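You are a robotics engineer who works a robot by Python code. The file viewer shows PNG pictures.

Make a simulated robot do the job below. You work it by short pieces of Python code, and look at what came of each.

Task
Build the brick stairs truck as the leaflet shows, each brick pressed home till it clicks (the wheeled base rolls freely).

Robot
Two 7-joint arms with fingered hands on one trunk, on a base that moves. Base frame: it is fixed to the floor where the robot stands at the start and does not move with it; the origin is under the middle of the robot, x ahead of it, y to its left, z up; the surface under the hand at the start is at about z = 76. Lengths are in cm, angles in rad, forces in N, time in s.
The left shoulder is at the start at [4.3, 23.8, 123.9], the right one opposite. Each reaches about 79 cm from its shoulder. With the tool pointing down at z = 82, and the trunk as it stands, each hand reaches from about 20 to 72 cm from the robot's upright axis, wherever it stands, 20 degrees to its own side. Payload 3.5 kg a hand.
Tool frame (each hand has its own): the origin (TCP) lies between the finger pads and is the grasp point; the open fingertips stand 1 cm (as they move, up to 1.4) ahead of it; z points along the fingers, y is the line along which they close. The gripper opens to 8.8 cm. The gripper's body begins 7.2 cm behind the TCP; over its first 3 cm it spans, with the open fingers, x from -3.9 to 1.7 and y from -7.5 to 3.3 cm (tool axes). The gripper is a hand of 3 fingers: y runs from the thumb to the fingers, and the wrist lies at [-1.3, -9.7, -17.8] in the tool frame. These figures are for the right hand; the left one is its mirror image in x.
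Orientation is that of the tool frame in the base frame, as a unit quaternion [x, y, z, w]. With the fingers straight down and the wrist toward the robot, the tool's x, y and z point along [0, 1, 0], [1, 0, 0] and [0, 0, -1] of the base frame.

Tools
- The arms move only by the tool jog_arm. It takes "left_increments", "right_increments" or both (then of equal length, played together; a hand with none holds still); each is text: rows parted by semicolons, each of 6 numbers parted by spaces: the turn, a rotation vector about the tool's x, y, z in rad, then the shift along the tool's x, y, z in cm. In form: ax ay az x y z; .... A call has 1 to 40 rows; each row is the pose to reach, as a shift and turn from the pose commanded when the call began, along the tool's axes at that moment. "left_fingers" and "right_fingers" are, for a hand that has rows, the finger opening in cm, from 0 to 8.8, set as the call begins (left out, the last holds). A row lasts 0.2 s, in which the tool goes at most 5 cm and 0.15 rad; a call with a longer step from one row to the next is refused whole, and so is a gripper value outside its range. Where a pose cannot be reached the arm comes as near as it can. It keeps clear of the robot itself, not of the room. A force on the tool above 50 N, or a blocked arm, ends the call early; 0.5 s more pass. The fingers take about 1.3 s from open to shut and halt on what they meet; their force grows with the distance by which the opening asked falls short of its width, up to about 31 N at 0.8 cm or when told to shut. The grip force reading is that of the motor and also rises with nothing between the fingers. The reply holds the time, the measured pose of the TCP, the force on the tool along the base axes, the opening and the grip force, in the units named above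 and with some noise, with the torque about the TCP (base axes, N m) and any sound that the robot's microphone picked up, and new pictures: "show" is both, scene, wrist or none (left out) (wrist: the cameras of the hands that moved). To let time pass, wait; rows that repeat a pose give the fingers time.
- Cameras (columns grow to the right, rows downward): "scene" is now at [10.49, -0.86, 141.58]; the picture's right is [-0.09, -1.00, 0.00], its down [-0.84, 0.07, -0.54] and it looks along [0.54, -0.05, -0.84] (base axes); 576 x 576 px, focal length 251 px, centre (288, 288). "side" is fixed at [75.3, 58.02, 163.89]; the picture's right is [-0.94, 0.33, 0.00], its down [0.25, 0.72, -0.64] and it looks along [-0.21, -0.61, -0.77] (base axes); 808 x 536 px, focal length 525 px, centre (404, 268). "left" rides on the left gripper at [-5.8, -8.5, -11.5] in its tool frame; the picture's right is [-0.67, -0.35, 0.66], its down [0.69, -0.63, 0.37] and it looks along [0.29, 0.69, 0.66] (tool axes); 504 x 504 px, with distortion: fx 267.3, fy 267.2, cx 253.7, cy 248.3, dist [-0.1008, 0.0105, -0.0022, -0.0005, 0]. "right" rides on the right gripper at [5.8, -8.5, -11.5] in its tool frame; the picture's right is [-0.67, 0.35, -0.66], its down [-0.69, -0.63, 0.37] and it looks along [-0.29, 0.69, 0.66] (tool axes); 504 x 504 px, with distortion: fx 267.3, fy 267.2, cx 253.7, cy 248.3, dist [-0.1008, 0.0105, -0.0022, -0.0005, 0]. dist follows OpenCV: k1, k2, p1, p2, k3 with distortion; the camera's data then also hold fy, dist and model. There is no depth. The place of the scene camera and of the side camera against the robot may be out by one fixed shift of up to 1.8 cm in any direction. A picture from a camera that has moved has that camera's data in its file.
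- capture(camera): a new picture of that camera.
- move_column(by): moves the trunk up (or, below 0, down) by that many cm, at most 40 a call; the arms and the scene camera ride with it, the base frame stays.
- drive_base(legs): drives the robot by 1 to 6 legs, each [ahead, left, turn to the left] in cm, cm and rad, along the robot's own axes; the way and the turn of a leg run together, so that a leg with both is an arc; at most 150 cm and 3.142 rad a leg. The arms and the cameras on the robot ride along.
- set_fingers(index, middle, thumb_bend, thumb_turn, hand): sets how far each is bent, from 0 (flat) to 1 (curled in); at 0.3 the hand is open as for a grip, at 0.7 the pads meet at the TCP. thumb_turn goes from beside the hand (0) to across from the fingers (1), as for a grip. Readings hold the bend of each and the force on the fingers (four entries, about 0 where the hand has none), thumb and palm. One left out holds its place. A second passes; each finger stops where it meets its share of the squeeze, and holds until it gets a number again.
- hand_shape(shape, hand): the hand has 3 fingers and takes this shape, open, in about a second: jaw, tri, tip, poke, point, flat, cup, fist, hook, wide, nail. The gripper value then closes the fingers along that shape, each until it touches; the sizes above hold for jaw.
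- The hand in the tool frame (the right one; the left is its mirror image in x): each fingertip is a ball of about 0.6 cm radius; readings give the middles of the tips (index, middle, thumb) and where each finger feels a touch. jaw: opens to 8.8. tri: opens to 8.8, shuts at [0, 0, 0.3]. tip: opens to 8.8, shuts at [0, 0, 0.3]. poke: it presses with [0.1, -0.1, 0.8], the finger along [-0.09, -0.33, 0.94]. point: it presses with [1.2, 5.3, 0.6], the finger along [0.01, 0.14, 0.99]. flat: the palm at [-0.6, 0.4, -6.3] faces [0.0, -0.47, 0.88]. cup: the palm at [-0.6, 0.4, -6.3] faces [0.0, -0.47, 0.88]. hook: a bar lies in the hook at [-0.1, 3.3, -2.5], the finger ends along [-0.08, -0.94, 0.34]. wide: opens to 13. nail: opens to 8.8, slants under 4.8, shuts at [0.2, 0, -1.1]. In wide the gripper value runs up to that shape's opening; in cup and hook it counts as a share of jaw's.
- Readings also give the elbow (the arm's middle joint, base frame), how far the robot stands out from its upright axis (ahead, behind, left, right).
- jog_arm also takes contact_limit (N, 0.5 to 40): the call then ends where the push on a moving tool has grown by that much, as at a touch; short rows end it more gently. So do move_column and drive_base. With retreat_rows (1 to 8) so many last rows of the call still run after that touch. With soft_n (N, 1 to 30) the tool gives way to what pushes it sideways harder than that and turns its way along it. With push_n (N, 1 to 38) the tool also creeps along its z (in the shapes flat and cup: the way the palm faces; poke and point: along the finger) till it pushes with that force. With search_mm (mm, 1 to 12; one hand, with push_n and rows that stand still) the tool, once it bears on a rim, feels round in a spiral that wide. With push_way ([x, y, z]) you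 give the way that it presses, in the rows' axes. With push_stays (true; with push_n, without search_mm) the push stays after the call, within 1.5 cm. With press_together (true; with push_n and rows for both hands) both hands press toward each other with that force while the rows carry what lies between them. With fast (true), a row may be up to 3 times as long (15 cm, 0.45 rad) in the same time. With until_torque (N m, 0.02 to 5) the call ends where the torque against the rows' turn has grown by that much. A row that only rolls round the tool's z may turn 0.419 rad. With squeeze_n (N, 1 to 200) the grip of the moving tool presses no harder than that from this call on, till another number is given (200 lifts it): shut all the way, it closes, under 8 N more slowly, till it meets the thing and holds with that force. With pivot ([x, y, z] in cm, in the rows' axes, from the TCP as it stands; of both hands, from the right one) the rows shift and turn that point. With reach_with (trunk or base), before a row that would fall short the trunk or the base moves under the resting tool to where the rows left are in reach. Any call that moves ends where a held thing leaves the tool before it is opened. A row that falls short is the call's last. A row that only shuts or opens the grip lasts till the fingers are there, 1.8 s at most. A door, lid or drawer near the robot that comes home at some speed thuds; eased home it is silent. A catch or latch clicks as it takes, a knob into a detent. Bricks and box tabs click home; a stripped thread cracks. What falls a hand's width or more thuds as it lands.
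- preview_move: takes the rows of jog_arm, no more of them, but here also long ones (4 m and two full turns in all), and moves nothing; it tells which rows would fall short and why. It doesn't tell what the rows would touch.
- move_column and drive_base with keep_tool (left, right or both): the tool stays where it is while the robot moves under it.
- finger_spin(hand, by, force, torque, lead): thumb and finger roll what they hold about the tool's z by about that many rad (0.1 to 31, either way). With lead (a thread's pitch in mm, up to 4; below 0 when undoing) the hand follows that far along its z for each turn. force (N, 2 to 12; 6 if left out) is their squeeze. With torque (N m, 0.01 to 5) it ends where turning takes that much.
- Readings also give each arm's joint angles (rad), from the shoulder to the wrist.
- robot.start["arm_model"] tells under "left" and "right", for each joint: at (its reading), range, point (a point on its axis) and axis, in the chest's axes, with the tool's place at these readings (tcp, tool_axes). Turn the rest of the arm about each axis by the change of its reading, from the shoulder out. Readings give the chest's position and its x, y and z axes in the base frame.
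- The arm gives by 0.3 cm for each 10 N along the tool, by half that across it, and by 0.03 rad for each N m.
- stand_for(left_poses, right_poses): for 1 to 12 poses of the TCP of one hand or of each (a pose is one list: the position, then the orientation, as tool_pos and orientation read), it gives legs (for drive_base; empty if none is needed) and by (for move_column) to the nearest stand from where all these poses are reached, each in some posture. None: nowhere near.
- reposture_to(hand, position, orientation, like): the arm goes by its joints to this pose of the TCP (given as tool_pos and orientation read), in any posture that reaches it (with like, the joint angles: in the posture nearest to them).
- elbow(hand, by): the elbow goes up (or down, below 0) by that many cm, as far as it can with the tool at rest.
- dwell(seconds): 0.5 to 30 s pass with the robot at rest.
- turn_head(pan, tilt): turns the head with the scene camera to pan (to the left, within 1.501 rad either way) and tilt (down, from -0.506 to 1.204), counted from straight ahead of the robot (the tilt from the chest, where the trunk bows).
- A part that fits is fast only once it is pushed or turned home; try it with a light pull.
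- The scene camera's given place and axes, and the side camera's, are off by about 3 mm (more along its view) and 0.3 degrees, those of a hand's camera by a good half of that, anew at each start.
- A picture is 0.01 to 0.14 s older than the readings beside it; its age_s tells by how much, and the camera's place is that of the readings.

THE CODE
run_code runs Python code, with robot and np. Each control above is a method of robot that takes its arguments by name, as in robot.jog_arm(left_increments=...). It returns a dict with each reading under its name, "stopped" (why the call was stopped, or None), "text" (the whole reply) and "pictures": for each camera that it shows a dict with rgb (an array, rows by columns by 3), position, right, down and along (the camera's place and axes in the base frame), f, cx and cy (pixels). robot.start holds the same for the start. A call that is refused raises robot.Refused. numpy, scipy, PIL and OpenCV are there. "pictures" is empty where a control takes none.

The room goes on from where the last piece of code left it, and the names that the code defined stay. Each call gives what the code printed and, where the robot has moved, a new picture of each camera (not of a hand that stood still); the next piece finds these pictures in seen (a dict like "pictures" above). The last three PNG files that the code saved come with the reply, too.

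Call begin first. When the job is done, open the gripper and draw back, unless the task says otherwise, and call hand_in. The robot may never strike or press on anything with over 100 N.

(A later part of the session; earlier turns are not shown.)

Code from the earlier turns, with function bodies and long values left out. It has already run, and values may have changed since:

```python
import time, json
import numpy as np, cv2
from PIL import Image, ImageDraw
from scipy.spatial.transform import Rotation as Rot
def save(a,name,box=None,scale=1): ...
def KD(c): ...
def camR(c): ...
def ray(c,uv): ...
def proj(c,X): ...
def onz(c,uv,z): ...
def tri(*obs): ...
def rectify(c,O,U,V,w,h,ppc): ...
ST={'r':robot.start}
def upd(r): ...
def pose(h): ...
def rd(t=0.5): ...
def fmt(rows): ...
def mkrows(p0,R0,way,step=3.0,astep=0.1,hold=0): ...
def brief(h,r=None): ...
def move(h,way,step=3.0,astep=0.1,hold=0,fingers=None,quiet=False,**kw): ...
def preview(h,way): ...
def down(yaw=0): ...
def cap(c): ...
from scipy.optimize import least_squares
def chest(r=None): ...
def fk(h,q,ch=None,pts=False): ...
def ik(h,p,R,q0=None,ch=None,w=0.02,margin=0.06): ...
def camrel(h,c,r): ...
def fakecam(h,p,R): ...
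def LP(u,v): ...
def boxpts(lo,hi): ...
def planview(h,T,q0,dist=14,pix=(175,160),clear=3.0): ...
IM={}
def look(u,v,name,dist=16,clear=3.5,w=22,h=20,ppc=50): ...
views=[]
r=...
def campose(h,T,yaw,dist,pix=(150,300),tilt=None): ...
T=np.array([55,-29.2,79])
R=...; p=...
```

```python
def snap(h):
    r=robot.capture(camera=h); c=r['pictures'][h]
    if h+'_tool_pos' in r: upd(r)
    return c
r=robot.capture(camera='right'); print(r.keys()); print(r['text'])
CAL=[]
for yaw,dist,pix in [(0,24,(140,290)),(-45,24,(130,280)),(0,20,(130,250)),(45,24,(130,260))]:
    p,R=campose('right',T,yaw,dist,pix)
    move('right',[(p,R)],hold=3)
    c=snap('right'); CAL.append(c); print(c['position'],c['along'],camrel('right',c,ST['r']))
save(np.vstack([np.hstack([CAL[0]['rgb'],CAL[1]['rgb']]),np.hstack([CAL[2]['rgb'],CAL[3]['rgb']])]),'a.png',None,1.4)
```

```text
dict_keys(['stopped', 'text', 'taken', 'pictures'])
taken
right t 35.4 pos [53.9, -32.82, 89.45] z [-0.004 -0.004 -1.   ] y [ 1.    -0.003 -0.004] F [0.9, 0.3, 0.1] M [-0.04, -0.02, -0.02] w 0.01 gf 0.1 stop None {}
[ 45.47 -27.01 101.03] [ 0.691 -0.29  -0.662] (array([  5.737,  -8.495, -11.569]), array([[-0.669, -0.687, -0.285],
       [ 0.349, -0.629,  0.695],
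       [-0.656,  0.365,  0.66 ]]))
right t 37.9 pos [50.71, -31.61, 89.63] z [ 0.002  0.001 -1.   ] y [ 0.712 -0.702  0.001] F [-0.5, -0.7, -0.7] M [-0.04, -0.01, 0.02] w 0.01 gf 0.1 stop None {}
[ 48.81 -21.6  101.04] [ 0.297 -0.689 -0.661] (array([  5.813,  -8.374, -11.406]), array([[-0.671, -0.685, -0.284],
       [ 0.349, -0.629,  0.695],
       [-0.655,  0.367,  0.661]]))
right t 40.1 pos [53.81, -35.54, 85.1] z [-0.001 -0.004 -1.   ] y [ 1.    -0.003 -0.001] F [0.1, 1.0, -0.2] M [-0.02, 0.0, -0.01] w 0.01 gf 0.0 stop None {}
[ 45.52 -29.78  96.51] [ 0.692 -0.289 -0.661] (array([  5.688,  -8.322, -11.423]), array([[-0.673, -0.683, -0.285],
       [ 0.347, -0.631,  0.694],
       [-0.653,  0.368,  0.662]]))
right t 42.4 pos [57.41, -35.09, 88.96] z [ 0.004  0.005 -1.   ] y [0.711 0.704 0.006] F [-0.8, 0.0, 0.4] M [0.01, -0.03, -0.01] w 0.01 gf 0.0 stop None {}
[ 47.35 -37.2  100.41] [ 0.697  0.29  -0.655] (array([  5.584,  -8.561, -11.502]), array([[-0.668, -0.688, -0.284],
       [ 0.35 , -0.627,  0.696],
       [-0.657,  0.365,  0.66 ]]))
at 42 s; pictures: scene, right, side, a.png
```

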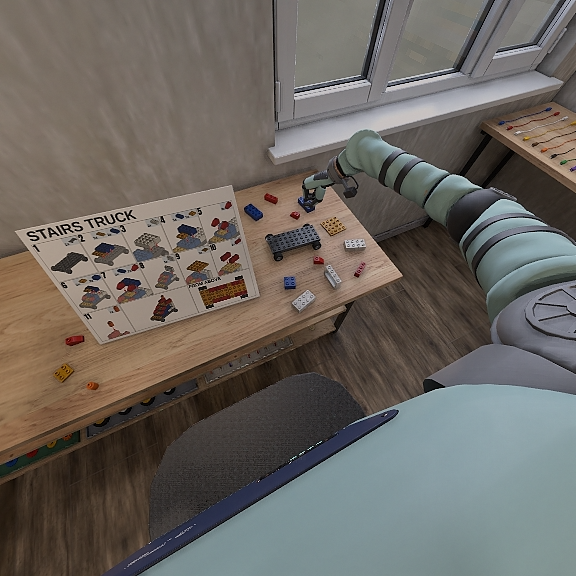

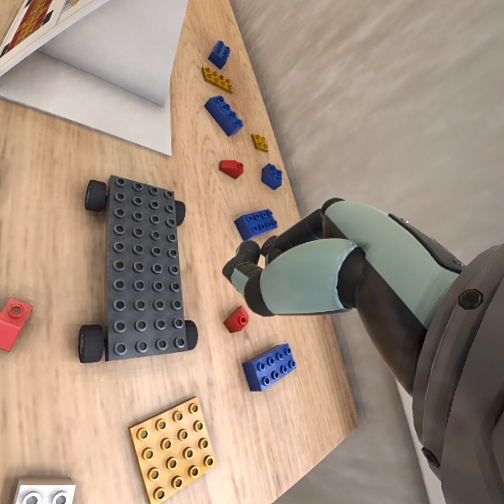

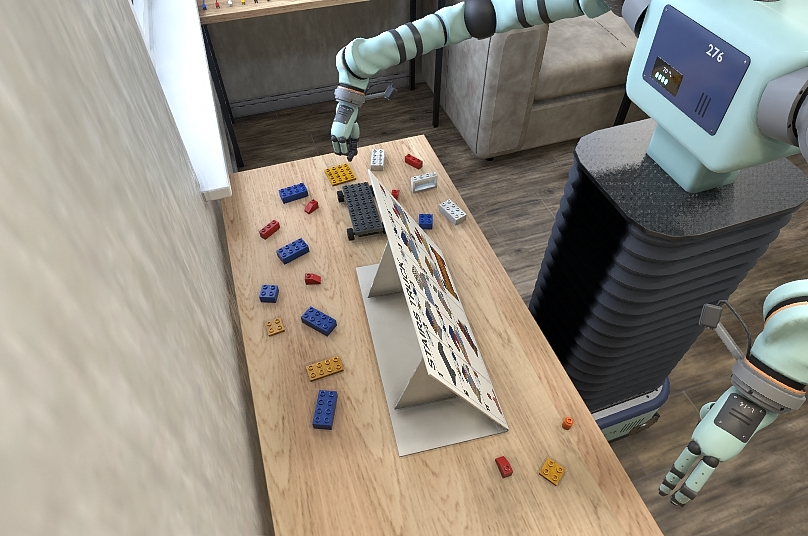

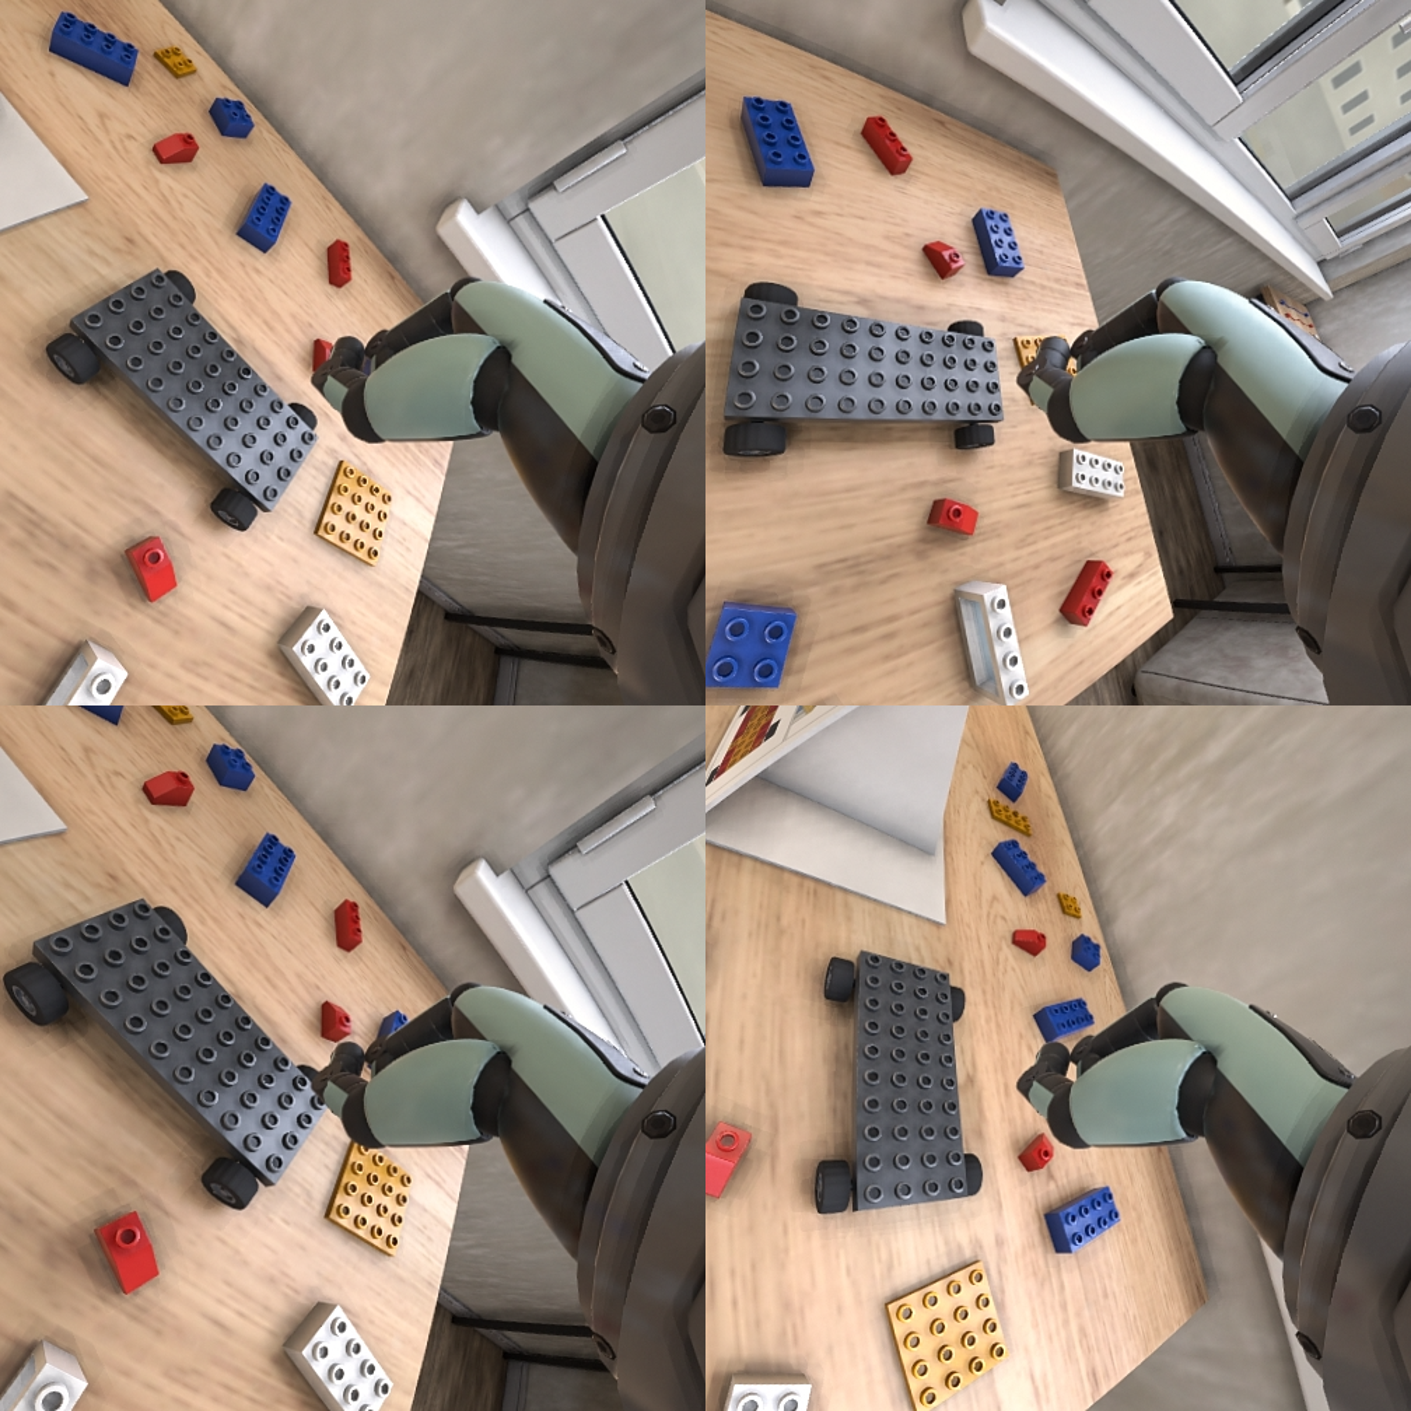

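```python
for i in range(4):
    r=rd(0.5); c=snap('right'); print(r['right_tool_pos'],r['right_orientation'],c['position'],c['along'],c['right'], r['right_joint angles'], r['chest position'])
print(repr(c['along'][0]),repr(c['position'][0]))
save(CAL[2]['rgb'],'a.png',(0,120,320,420),4)
save(CAL[1]['rgb'],'b.png',(0,180,240,340),5)
save(CAL[3]['rgb'],'c.png',(60,160,240,380),5)
```

```text
[57.41, -35.12, 88.98] [0.385, 0.923, 0.003, 0.001] [ 47.36 -37.22 100.43] [ 0.698  0.29  -0.655] [ 0.716 -0.232  0.659] [0.773, 0.929, -0.661, 1.07, 1.918, -1.112, -0.515] [-1.09, -0.04, 123.46]
[57.41, -35.14, 88.98] [0.385, 0.923, 0.003, 0.001] [ 47.35 -37.23 100.44] [ 0.697  0.29  -0.656] [ 0.716 -0.232  0.659] [0.773, 0.929, -0.661, 1.07, 1.918, -1.112, -0.515] [-1.09, -0.04, 123.46]
[57.4, -35.13, 88.99] [0.385, 0.923, 0.003, 0.001] [ 47.35 -37.23 100.44] [ 0.697  0.29  -0.655] [ 0.716 -0.232  0.659] [0.773, 0.929, -0.661, 1.07, 1.918, -1.112, -0.515] [-1.1, -0.04, 123.46]
[57.4, -35.13, 88.99] [0.385, 0.923, 0.003, 0.001] [ 47.35 -37.23 100.44] [ 0.697  0.29  -0.656] [ 0.716 -0.232  0.659] [0.773, 0.929, -0.661, 1.07, 1.918, -1.112, -0.515] [-1.1, -0.04, 123.46]
np.float64(0.6974) np.float64(47.35)
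at 44 s; pictures: scene, side, a.png, b.png, c.png
```

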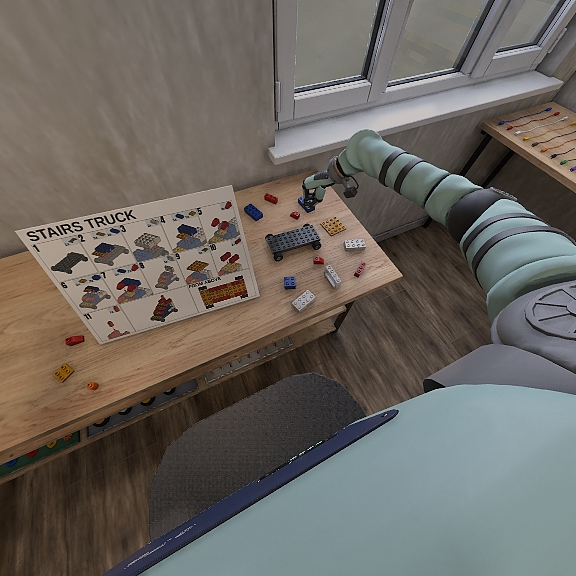

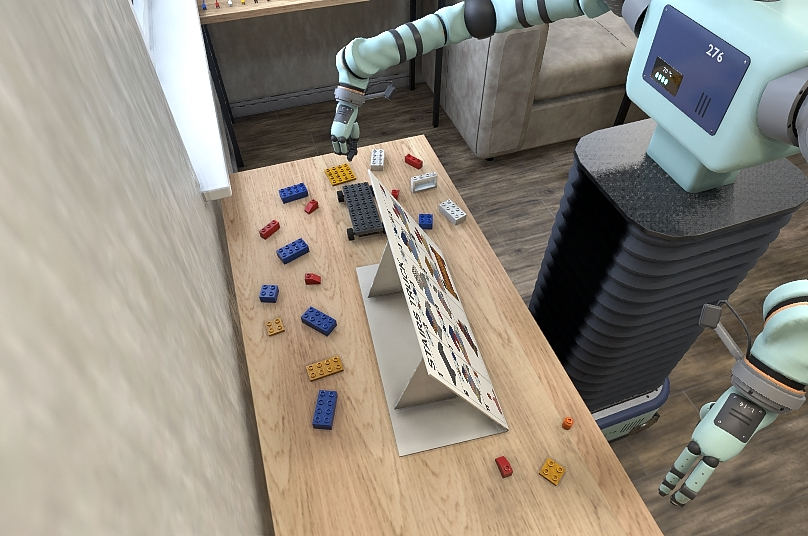

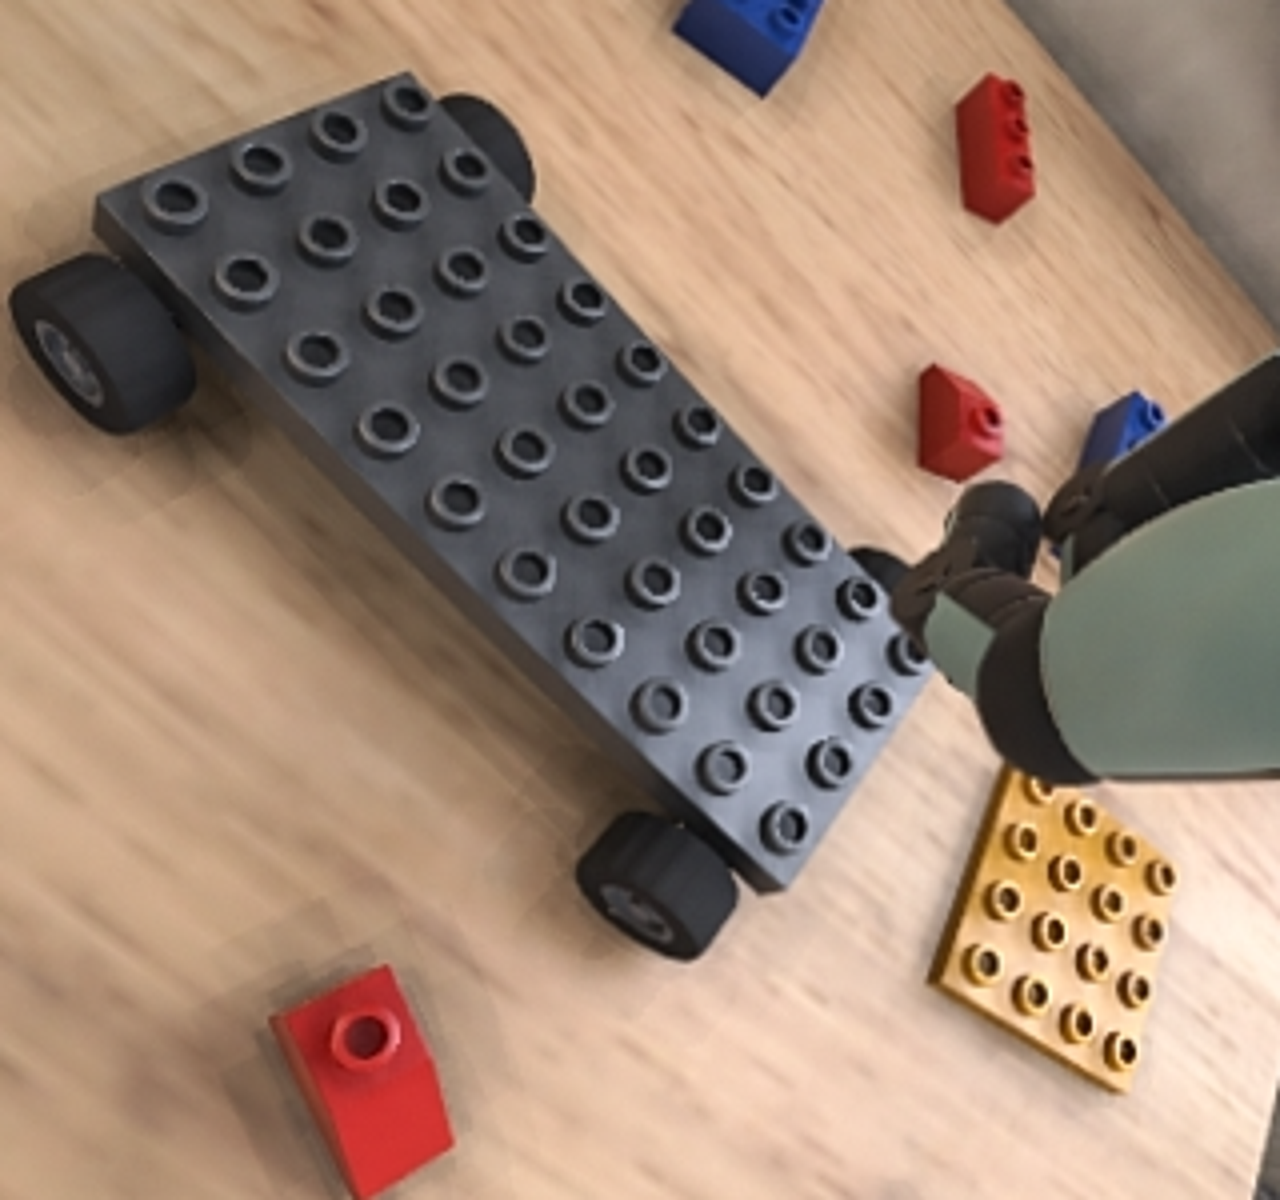

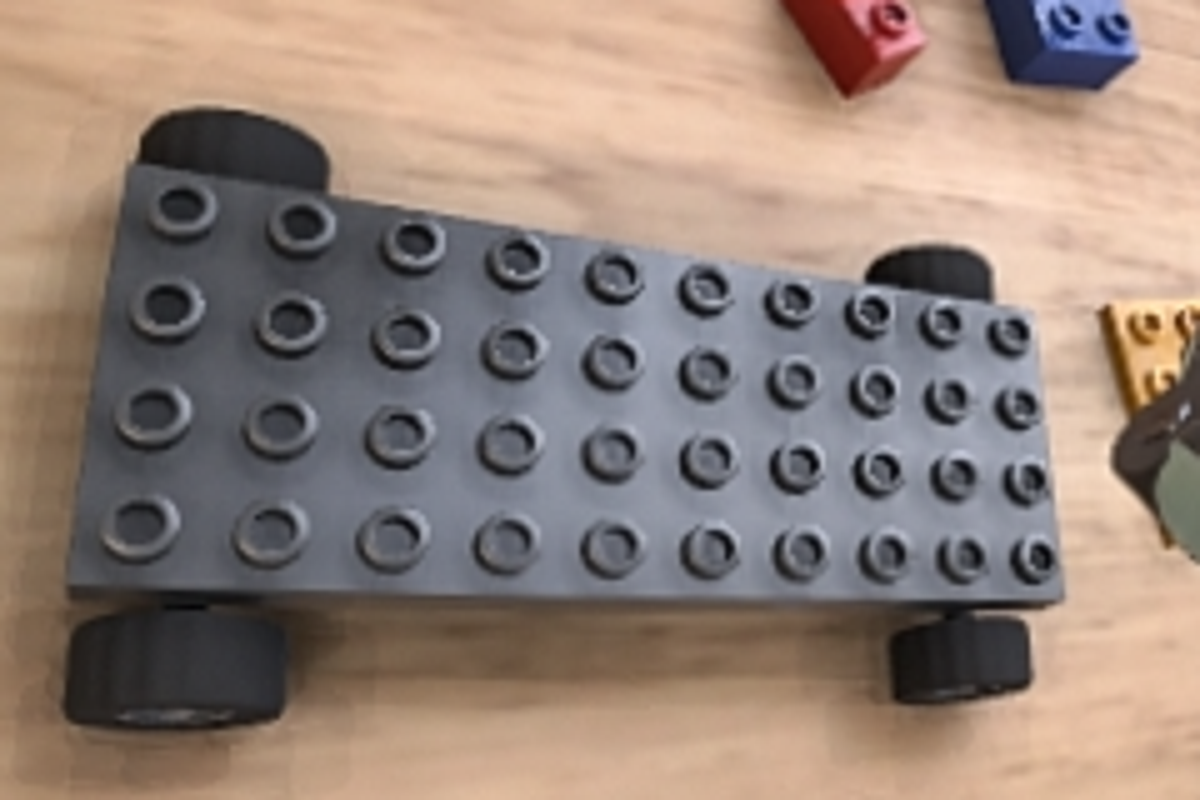

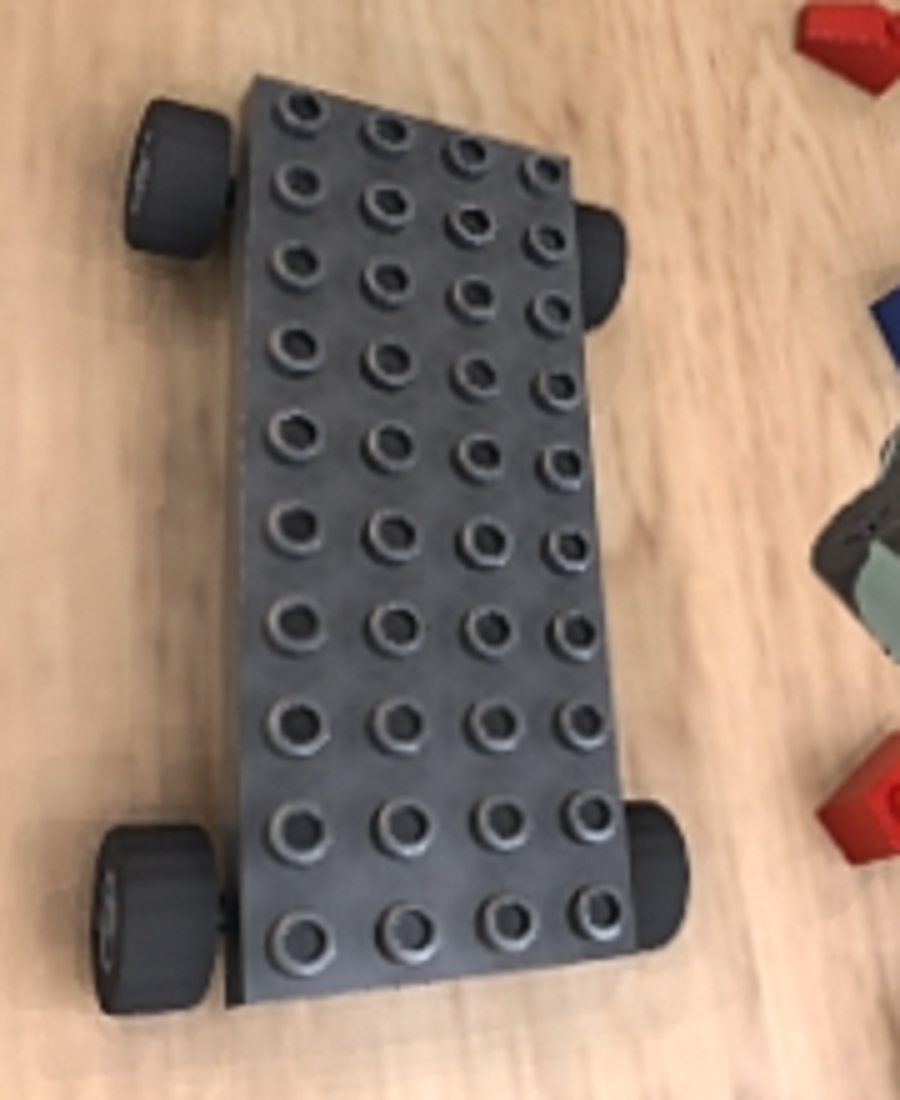

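```python
def uvc(o,s,pts): return np.array(o)+np.array(pts,float)/s-0.5
U2=uvc((0,120),4,[(175,200),(407,100),(785,827),(912,652)])
U1=uvc((0,180),5,[(141,525),(184,207),(1036,558),(1011,333)])
U3=uvc((60,160),5,[(303,107),(544,172),(302,942),(599,911)])
XS=[]
for k in range(4):
    X,e=tri((CAL[2],U2[k]),(CAL[1],U1[k]),(CAL[3],U3[k])); XS.append(X); print(X,e)
XS=np.array(XS); print(np.linalg.norm(XS[0]-XS[2])/9,np.linalg.norm(XS[1]-XS[3])/9,np.linalg.norm(XS[0]-XS[1])/3,np.linalg.norm(XS[2]-XS[3])/3)
# yellow plate bottom corner, stand corner
print(tri((CAL[2],uvc((0,120),4,(930,985))),(CAL[3],uvc((0,0),1.4,(886-705.6,1303-705.6)))))
print(tri((CAL[0],uvc((0,0),1.4,(87,201))),(CAL[2],uvc((0,0),1.4,(67,830-705.6))),(CAL[3],uvc((0,0),1.4,(946-705.6,925-705.6)))))
print(tri((CAL[1],uvc((0,0),1.4,(1173-705.6,617))),(IM['r0'],(236,484)),(IM['r1'],(294,496))))
import os; print(os.cpu_count())
try:
    import numba; print('numba')
except Exception as e: print(e)
```

```text
[ 54.727 -22.138  79.579] [array([ 0. , -0.4]), array([-0. ,  0.3]), array([0.1, 0.2])]
[ 59.442 -22.514  79.552] [array([0.5, 0.3]), array([-0.4,  0.8]), array([ 0.4, -0.2])]
[ 53.598 -36.287  79.374] [array([ 0.9, -0.1]), array([-0.4,  0.6]), array([ 0.2, -0.1])]
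[ 58.354 -36.69   79.362] [array([ 0.2, -0.3]), array([-0.2,  0.6]), array([0.4, 0.1])]
1.5772535815612831 1.5798379857205607 1.5764625551757467 1.5909257379420065
(array([ 54.313, -42.27 ,  76.18 ]), [array([ 0.2, -0.6]), array([-0.6,  0.4])])
(array([ 62.425, -14.42 ,  76.115]), [array([ 1. , -0.6]), array([-0.5, -0.2]), array([-0.7,  0.3])])
(array([ 31.74 , -54.653,  75.516]), [array([-0.3,  0.3]), array([-0.3,  1.4]), array([ 0.1, -1.4])])
2
No module named 'numba'
at 44 s; pictures: none, as the robot has not moved
```

```python
lib4 = r'''
from scipy.spatial import ConvexHull
from scipy.ndimage import map_coordinates, gaussian_filter
PT=1.6; HB=1.92; HP=0.64; GAP=0.015; SH=0.34; SRO=0.48; SRI=0.29
def T4(p=(0,0,0),R=None):
    T=np.eye(4); T[:3,3]=p
    if R is not None: T[:3,:3]=R.as_matrix() if hasattr(R,'as_matrix') else R
    return T
def Tz(x,y,z,yaw): return T4((x,y,z),Rot.from_euler('z',yaw,degrees=True))
def ap(T,X): return np.asarray(X)@T[:3,:3].T+T[:3,3]
inv=np.linalg.inv
def descT(T):
    e=Rot.from_matrix(T[:3,:3]).as_euler('ZYX',degrees=True); return 'p=%s yaw=%.2f pitch=%.2f roll=%.2f'%(np.round(T[:3,3],3),*e)
class Shape:
    def __init__(s,verts,studs,name='',cyl=None):
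        s.v=np.array(verts,float); s.studs=np.array(studs,float).reshape(-1,3); s.name=name; s.cyl=cyl
        h=ConvexHull(s.v); eq=np.unique(np.round(h.equations,5),axis=0); s.eq=eq
        on=np.abs(s.v@eq[:,:3].T+eq[:,3])<1e-3
        s.edges=[(a,b) for a in range(len(s.v)) for b in range(a) if (on[a]&on[b]).sum()>=2]
        s.h=s.v[:,2].max()
    def samples(s,ds=0.25,ns=12):
        X=[];Tn=[];K=[]
        for a,b in s.edges:
            A,B=s.v[a],s.v[b]; L=np.linalg.norm(B-A)
            if s.cyl and abs(A[2]-B[2])>0.1: continue
            n=max(1,int(L/ds))
            for t in (np.arange(n)+.5)/n:
                X.append(A+(B-A)*t); Tn.append((B-A)/L); K.append(3 if max(A[2],B[2])<0.01 else 0)
        for c in s.studs:
            for r,k in ((SRO,1),(SRI,2)):
                for a in (np.arange(ns)+.5*k)*2*np.pi/ns:
                    X.append(c+[r*np.cos(a),r*np.sin(a),SH]); Tn.append([-np.sin(a),np.cos(a),0]); K.append(k)
        return np.array(X),np.array(Tn),np.array(K)
def grid(nx,ny,z): return [((i-(nx-1)/2)*PT,(j-(ny-1)/2)*PT,z) for i in range(nx) for j in range(ny)]
def brick(nx,ny,h,name=''):
    a,b=nx*PT/2-GAP,ny*PT/2-GAP
    return Shape([(x,y,z) for x in (-a,a) for y in (-b,b) for z in (0,h)],grid(nx,ny,h),name)
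def slope(lip=0.5):
    a,b=PT-GAP,PT/2-GAP
    return Shape([(x,y,z) for y in (-b,b) for x,z in ((-a,0),(a,0),(a,HB),(0,HB),(-a,lip))],[(PT/2,0,HB)],'slope')
def roundb():
    r=PT/2-GAP
    return Shape([(r*np.cos(a),r*np.sin(a),z) for a in np.arange(20)*np.pi/10 for z in (0,HB)],[(0,0,HB)],'round',cyl=r)
def mkshapes():
    return dict(base=brick(10,4,HP),b24=brick(4,2,HB),b22=brick(2,2,HB),p24=brick(4,2,HP),p22=brick(2,2,HP),p44=brick(4,4,HP),b13=brick(3,1,HB),win=brick(4,1,2*HB),slope=slope(),round=roundb())
SHP=mkshapes()
def blocked(X,eye,objs,eps=0.03):
    out=np.zeros(len(X),bool)
    for sh,T in objs:
        Ti=inv(T); x=ap(Ti,X); e=ap(Ti,eye); d=e-x; d/=np.linalg.norm(d,axis=1)[:,None]
        den=d@sh.eq[:,:3].T; num=-(x@sh.eq[:,:3].T+sh.eq[:,3]+0.008)
        with np.errstate(all='ignore'): t=num/den
        t0=np.where(den<0,t,-1e9).max(1); t1=np.where(den>=0,t,1e9).min(1)
        out|=(t1>np.maximum(t0,eps))
        if len(sh.studs):
            rel=x[:,None,:]-sh.studs[None]; a=(d[:,:2]**2).sum(1)[:,None]+1e-9
            b=(rel[...,:2]*d[:,None,:2]).sum(2); c=(rel[...,:2]**2).sum(2)-(SRO+0.03)**2
            disc=b*b-a*c; ok=disc>0; sq=np.sqrt(np.maximum(disc,0))
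            ta=(-b-sq)/a; tb=(-b+sq)/a
            dz=np.where(np.abs(d[:,2:3])<1e-6,1e-6,d[:,2:3]); za=(0-rel[...,2])/dz; zb=(SH-0.01-rel[...,2])/dz
            lo=np.maximum(np.maximum(ta,np.minimum(za,zb)),eps); hi=np.minimum(tb,np.maximum(za,zb))
            out|=(ok&(hi>lo)).any(1)
    return out
def prep(c):
    if '_L' not in c:
        a=np.log(c['rgb'].astype(np.float32)+25); c['_L']=np.stack([gaussian_filter(a[...,k],0.5) for k in range(3)])
    return c['_L']
def vis_samples(c,group,T,others=(),kinds=(0,1,2,3)):
    Xs=[];Ts=[];Ks=[]
    for sh,Tl in group:
        if not hasattr(sh,'_s'): sh._s=sh.samples()
        X,Tn,K=sh._s; X=ap(Tl,X); Tn=Tn@Tl[:3,:3].T
        if sh.cyl:
            e=ap(inv(T@Tl),c['position']); a0=np.arctan2(e[1],e[0]); da=np.arccos(min(1,sh.cyl/np.hypot(e[0],e[1])))
            Y=np.array([[sh.cyl*np.cos(a0+s*da),sh.cyl*np.sin(a0+s*da),z] for s in (-1,1) for z in np.linspace(.15,HB-.15,8)])
            X=np.r_[X,ap(Tl,Y)]; Tn=np.r_[Tn,np.tile(Tl[:3,2],(16,1))]; K=np.r_[K,np.zeros(16,int)]
        Xs.append(X);Ts.append(Tn);Ks.append(K)
    X=np.concatenate(Xs);Tn=np.concatenate(Ts);K=np.concatenate(Ks)
    W=ap(T,X); uv=proj(c,W); H,Wd=c['rgb'].shape[:2]
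    ok=(uv[:,0]>3)&(uv[:,0]<Wd-4)&(uv[:,1]>3)&(uv[:,1]<H-4)&np.isin(K,kinds)
    if c.get('mask') is not None:
        ii=np.clip(np.round(uv).astype(int),0,[Wd-1,H-1]); ok&=~c['mask'][ii[:,1],ii[:,0]]
    idx=np.where(ok)[0]
    if len(idx): idx=idx[~blocked(W[idx],np.array(c['position']),[(sh,T@Tl) for sh,Tl in group]+list(others))]
    return X[idx],Tn[idx],K[idx]
def search(c,W,Tw,K,rng):
    L=prep(c); uv=proj(c,W); t=proj(c,W+0.01*Tw)-uv; t/=np.linalg.norm(t,axis=1)[:,None]+1e-12; n=np.c_[-t[:,1],t[:,0]]
    s=np.arange(-rng-0.75,rng+0.76,0.25); prof=0
    for o in (-0.8,0,0.8):
        pts=uv[:,None,:]+n[:,None,:]*s[None,:,None]+t[:,None,:]*o
        prof=prof+np.stack([map_coordinates(L[k],[pts[...,1],pts[...,0]],order=1,mode='nearest') for k in range(3)],-1)/3
    g=np.linalg.norm(prof[:,4:]-prof[:,:-4],axis=2); s=s[2:-2]
    pk=np.zeros_like(g,bool); pk[:,1:-1]=(g[:,1:-1]>=g[:,:-2])&(g[:,1:-1]>g[:,2:])
    sc=np.where(pk,np.sqrt(g)*np.exp(-0.5*(s/(rng*0.7))**2),0); j=np.clip(sc.argmax(1),1,len(s)-2); i=np.arange(len(j))
    a,b,cc=g[i,j-1],g[i,j],g[i,j+1]; off=s[j]+0.25*np.clip(0.5*(a-cc)/(a-2*b+cc-1e-9),-1,1)
    w=np.clip((b-0.03)/0.12,0,1)*(sc.max(1)>0)
    return uv+n*off[:,None],n,w,off
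KW=np.array([1.0,0.6,0.8,0.4])
def delta(T,x): 
    D=T4(x[:3],Rot.from_rotvec(x[3:6]/3.0)); return T@D
def fit(cams,group,T,dof=(0,1,5),others=(),rngs=(4,3,2,1.5,1.2),kinds=(0,1,2,3),prior=0.3,verbose=True,ret=False):
    if isinstance(cams,dict): cams=[cams]
    if isinstance(group,Shape): group=[(group,np.eye(4))]
    dof=list(dof); T0=T.copy(); xt=np.zeros(6)
    for rng in rngs:
        obs=[]
        for c in cams:
            X,Tn,K=vis_samples(c,group,T,others,kinds)
            if len(X)==0: continue
            m,n,w,off=search(c,ap(T,X),Tn@T[:3,:3].T,K,rng); obs.append((c,X,m,n,w*KW[K],K))
        def f(x):
            xx=np.zeros(6); xx[dof]=x; TT=delta(T0,xx)
            return np.concatenate([np.sqrt(w)*((proj(c,ap(TT,X))-m)*n).sum(1) for c,X,m,n,w,K in obs]+[prior*x])
        s=least_squares(f,xt[dof],loss='cauchy',f_scale=max(0.35,rng/4),max_nfev=20); xt[dof]=s.x; T=delta(T0,xt)
    res=np.concatenate([((proj(c,ap(T,X))-m)*n).sum(1) for c,X,m,n,w,K in obs]); ww=np.concatenate([o[4] for o in obs])
    q=(ww*(np.abs(res)<0.5)).sum()/KW[np.concatenate([o[5] for o in obs])].sum()
    if verbose: print('fit',descT(T),'n',len(res),'q %.2f med %.2f'%(q,np.median(np.abs(res[ww>0]))))
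    return (T,q,obs) if ret else T
def score(cams,group,T,others=(),kinds=(0,1,2,3)):
    pass
def coarse(c,group,T,span=(0.6,0.6,0),dyaw=(0,),step=0.1,others=(),kinds=(0,1,2,3),top=1):
    if isinstance(group,Shape): group=[(group,np.eye(4))]
    cams=[c] if isinstance(c,dict) else c; data=[]
    for c in cams:
        L=prep(c)
        if '_G' not in c:
            gx=np.gradient(L,axis=2); gy=np.gradient(L,axis=1)
            c['_G']=[gaussian_filter(a,0.5) for a in ((gx*gx).sum(0),(gx*gy).sum(0),(gy*gy).sum(0))]
        X,Tn,K=vis_samples(c,group,T,others,kinds)
        if len(X)>500: sel=np.random.RandomState(0).choice(len(X),500,replace=False); X,Tn,K=X[sel],Tn[sel],K[sel]
        if len(X): data.append((c,X,Tn,K))
    rs=[np.arange(-s,s+1e-6,step) if s>0 else [0.] for s in span]
    offs=np.array([[a,b,d] for a in rs[0] for b in rs[1] for d in rs[2]]); best=[]
    for dy in dyaw:
        Rz=Tz(0,0,0,dy); tot=np.zeros(len(offs))
        for c,X,Tn,K in data:
            W=ap(T@Rz,X); Tw=Tn@(T@Rz)[:3,:3].T; uv=proj(c,W); t=proj(c,W+0.01*Tw)-uv; t/=np.linalg.norm(t,axis=1)[:,None]+1e-12; nx,ny=-t[:,1],t[:,0]
            U=proj(c,(W[None]+(offs@T[:3,:3].T)[:,None,:]).reshape(-1,3))
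            G=[map_coordinates(a,[U[:,1],U[:,0]],order=1,mode='nearest').reshape(len(offs),-1) for a in c['_G']]
            gn=G[0]*nx*nx+2*G[1]*nx*ny+G[2]*ny*ny; ga=G[0]+G[2]
            v=np.minimum(np.sqrt(np.maximum(gn,0)),0.25)*(2*gn/(ga+1e-4)-1)
            tot+=(v*KW[K]).sum(1)
        i=tot.argmax(); best.append((tot[i],T@T4(offs[i])@Rz))
    best.sort(key=lambda b:-b[0])
    return best[0][1]
def overlay(c,items,name=None,box=None,scale=None,pad=25,others=(),size=900,side=False):
    pts=[]
    allo=[(sh,T@Tl) for g,T in items for sh,Tl in ([(g,np.eye(4))] if isinstance(g,Shape) else g)]+list(others)
    for g,T in items:
        if isinstance(g,Shape): g=[(g,np.eye(4))]
        X,Tn,K=vis_samples(c,g,T,allo); pts.append(proj(c,ap(T,X)) if len(X) else np.zeros((0,2)))
    if box is None:
        A=np.concatenate(pts); box=(A[:,0].min()-pad,A[:,1].min()-pad,A[:,0].max()+pad,A[:,1].max()+pad)
    box=[int(b) for b in box]
    if scale is None: scale=size/max(box[2]-box[0],box[3]-box[1])
    im=Image.fromarray(c['rgb']).crop(box); im=im.resize((int(im.width*scale),int(im.height*scale)),Image.BICUBIC); raw=im.copy(); d=ImageDraw.Draw(im)
    for k,uv in enumerate(pts):
        col=[(0,255,0),(255,0,255),(0,255,255),(255,255,0)][k%4]
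        for u,v in (uv+0.5-box[:2])*scale: d.ellipse((u-1,v-1,u+1,v+1),fill=col)
    if side: im=Image.fromarray(np.hstack([np.array(raw),np.array(im)]))
    if name: im.save(name)
    return im
def sheet(ims,name,cols=2):
    ims=[Image.fromarray(i) if isinstance(i,np.ndarray) else i for i in ims]
    w=max(i.width for i in ims); h=max(i.height for i in ims); rows=(len(ims)+cols-1)//cols
    S=Image.new('RGB',(w*min(cols,len(ims)),h*rows))
    for k,i in enumerate(ims): S.paste(i,((k%cols)*w,(k//cols)*h))
    S.save(name)
'''
open('lib4.py','w').write(lib4); exec(lib4)
ctr=XS.mean(0); dv=(XS[2]+XS[3]-XS[0]-XS[1]); yaw=np.degrees(np.arctan2(dv[1],dv[0]))
TB0=Tz(ctr[0],ctr[1],ctr[2]-SH-HP,yaw); print(descT(TB0))
ims=[];TBs=[]
t0=time.time()
for c in CAL:
    T_=coarse(c,SHP['base'],TB0,span=(0.4,0.4,0.3),kinds=(0,1,2))
    T_=fit(c,SHP['base'],T_,dof=range(6),rngs=(2,1.5,1.5,1.2,1.2)); TBs.append(T_)
    ims.append(overlay(c,[(SHP['base'],T_)],size=800,pad=8))
print(time.time()-t0)
sheet(ims,'a.png')
```

```text
p=[ 56.53  -29.407  78.487] yaw=-94.48 pitch=0.00 roll=0.00
fit p=[ 56.686 -29.392  78.318] yaw=-94.57 pitch=0.20 roll=-0.42 n 1203 q 0.72 med 0.25
fit p=[ 56.623 -29.495  78.426] yaw=-94.60 pitch=0.27 roll=-0.63 n 1204 q 0.69 med 0.25
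fit p=[ 56.699 -29.398  78.288] yaw=-94.70 pitch=0.12 roll=0.01 n 1203 q 0.73 med 0.27
fit p=[ 56.63  -29.307  78.313] yaw=-94.62 pitch=0.11 roll=-0.56 n 1230 q 0.77 med 0.23
1.2500615119934082
at 44 s; pictures: a.png
```

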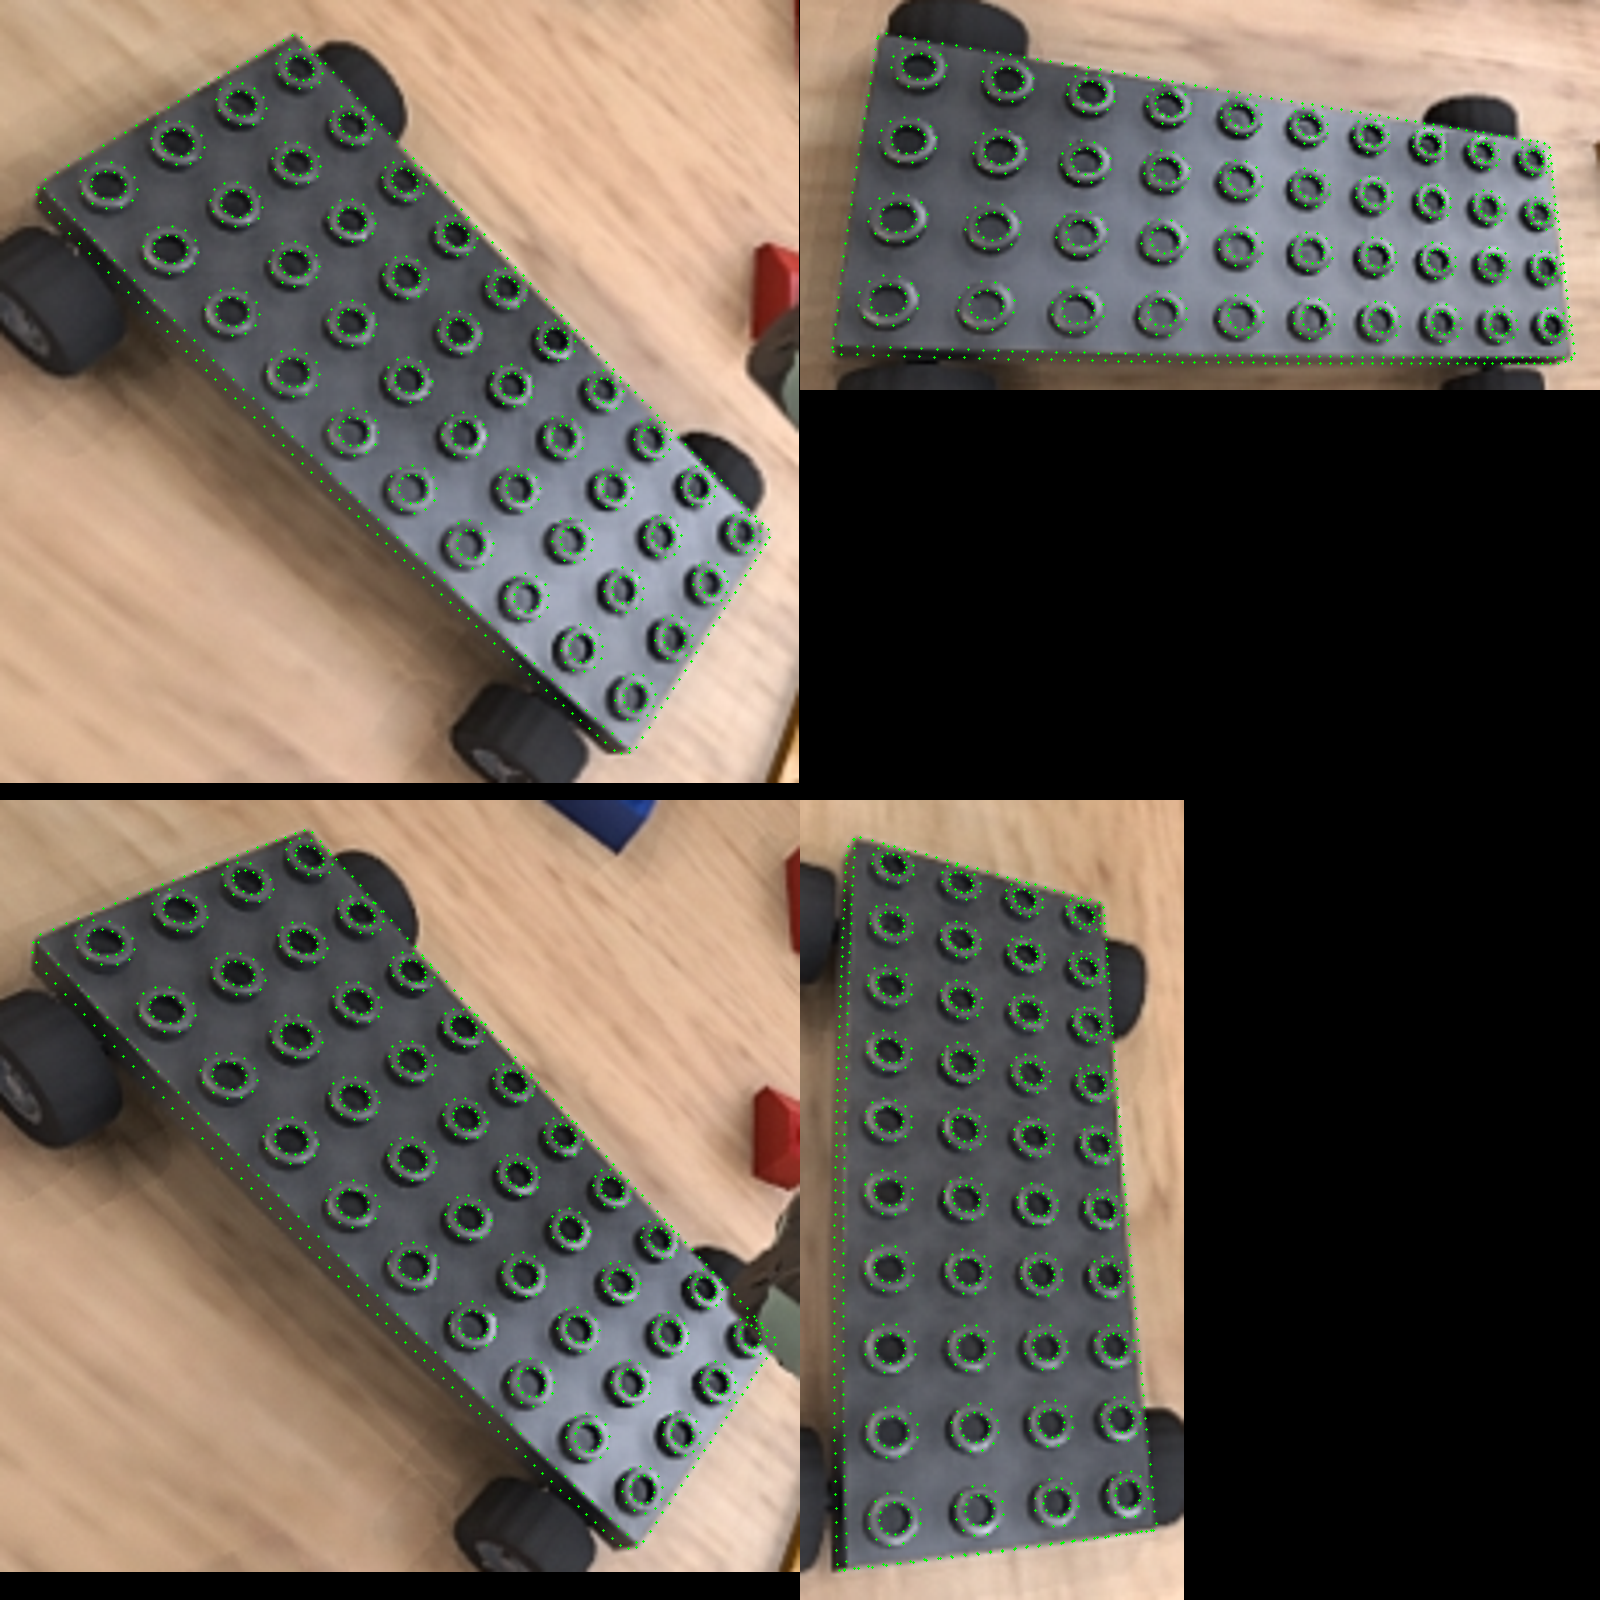

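```python
SHIFT=np.array([1.6,-0.15,-0.7])
def fixside(c):
    c={k:v for k,v in c.items() if not k.startswith('_')}; c['position']=np.array(c['position'])+SHIFT; c['cx']=c['cx']-0.5; c['cy']=c['cy']-0.5; return c
SD=fixside(IM['side0'])
def topview(c,z,x0,x1,y0,y1,ppc,grid=5):
    a=rectify(c,(x1,y1,z),(0,-1,0),(-1,0,0),y1-y0,x1-x0,ppc); im=Image.fromarray(a); d=ImageDraw.Draw(im)
    for x in np.arange(np.ceil(x0/grid)*grid,x1,grid):
        for y in np.arange(np.ceil(y0/grid)*grid,y1,grid):
            u,v=(y1-y)*ppc,(x1-x)*ppc; d.line((u-2,v,u+2,v),fill=(0,0,0)); d.line((u,v-2,u,v+2),fill=(0,0,0))
        d.text((2,(x1-x)*ppc-5),'%g'%x,fill=(0,0,0))
    for y in np.arange(np.ceil(y0/grid)*grid,y1,grid): d.text(((y1-y)*ppc-6,2),'%g'%y,fill=(0,0,0))
    return im
topview(SD,77.8,28,90,-60,45,15).save('a.png')
SC=fixside(IM['headD']); topview(SC,77.8,28,90,-60,45,15).save('b.png')
```

```text
at 44 s; pictures: a.png, b.png
```

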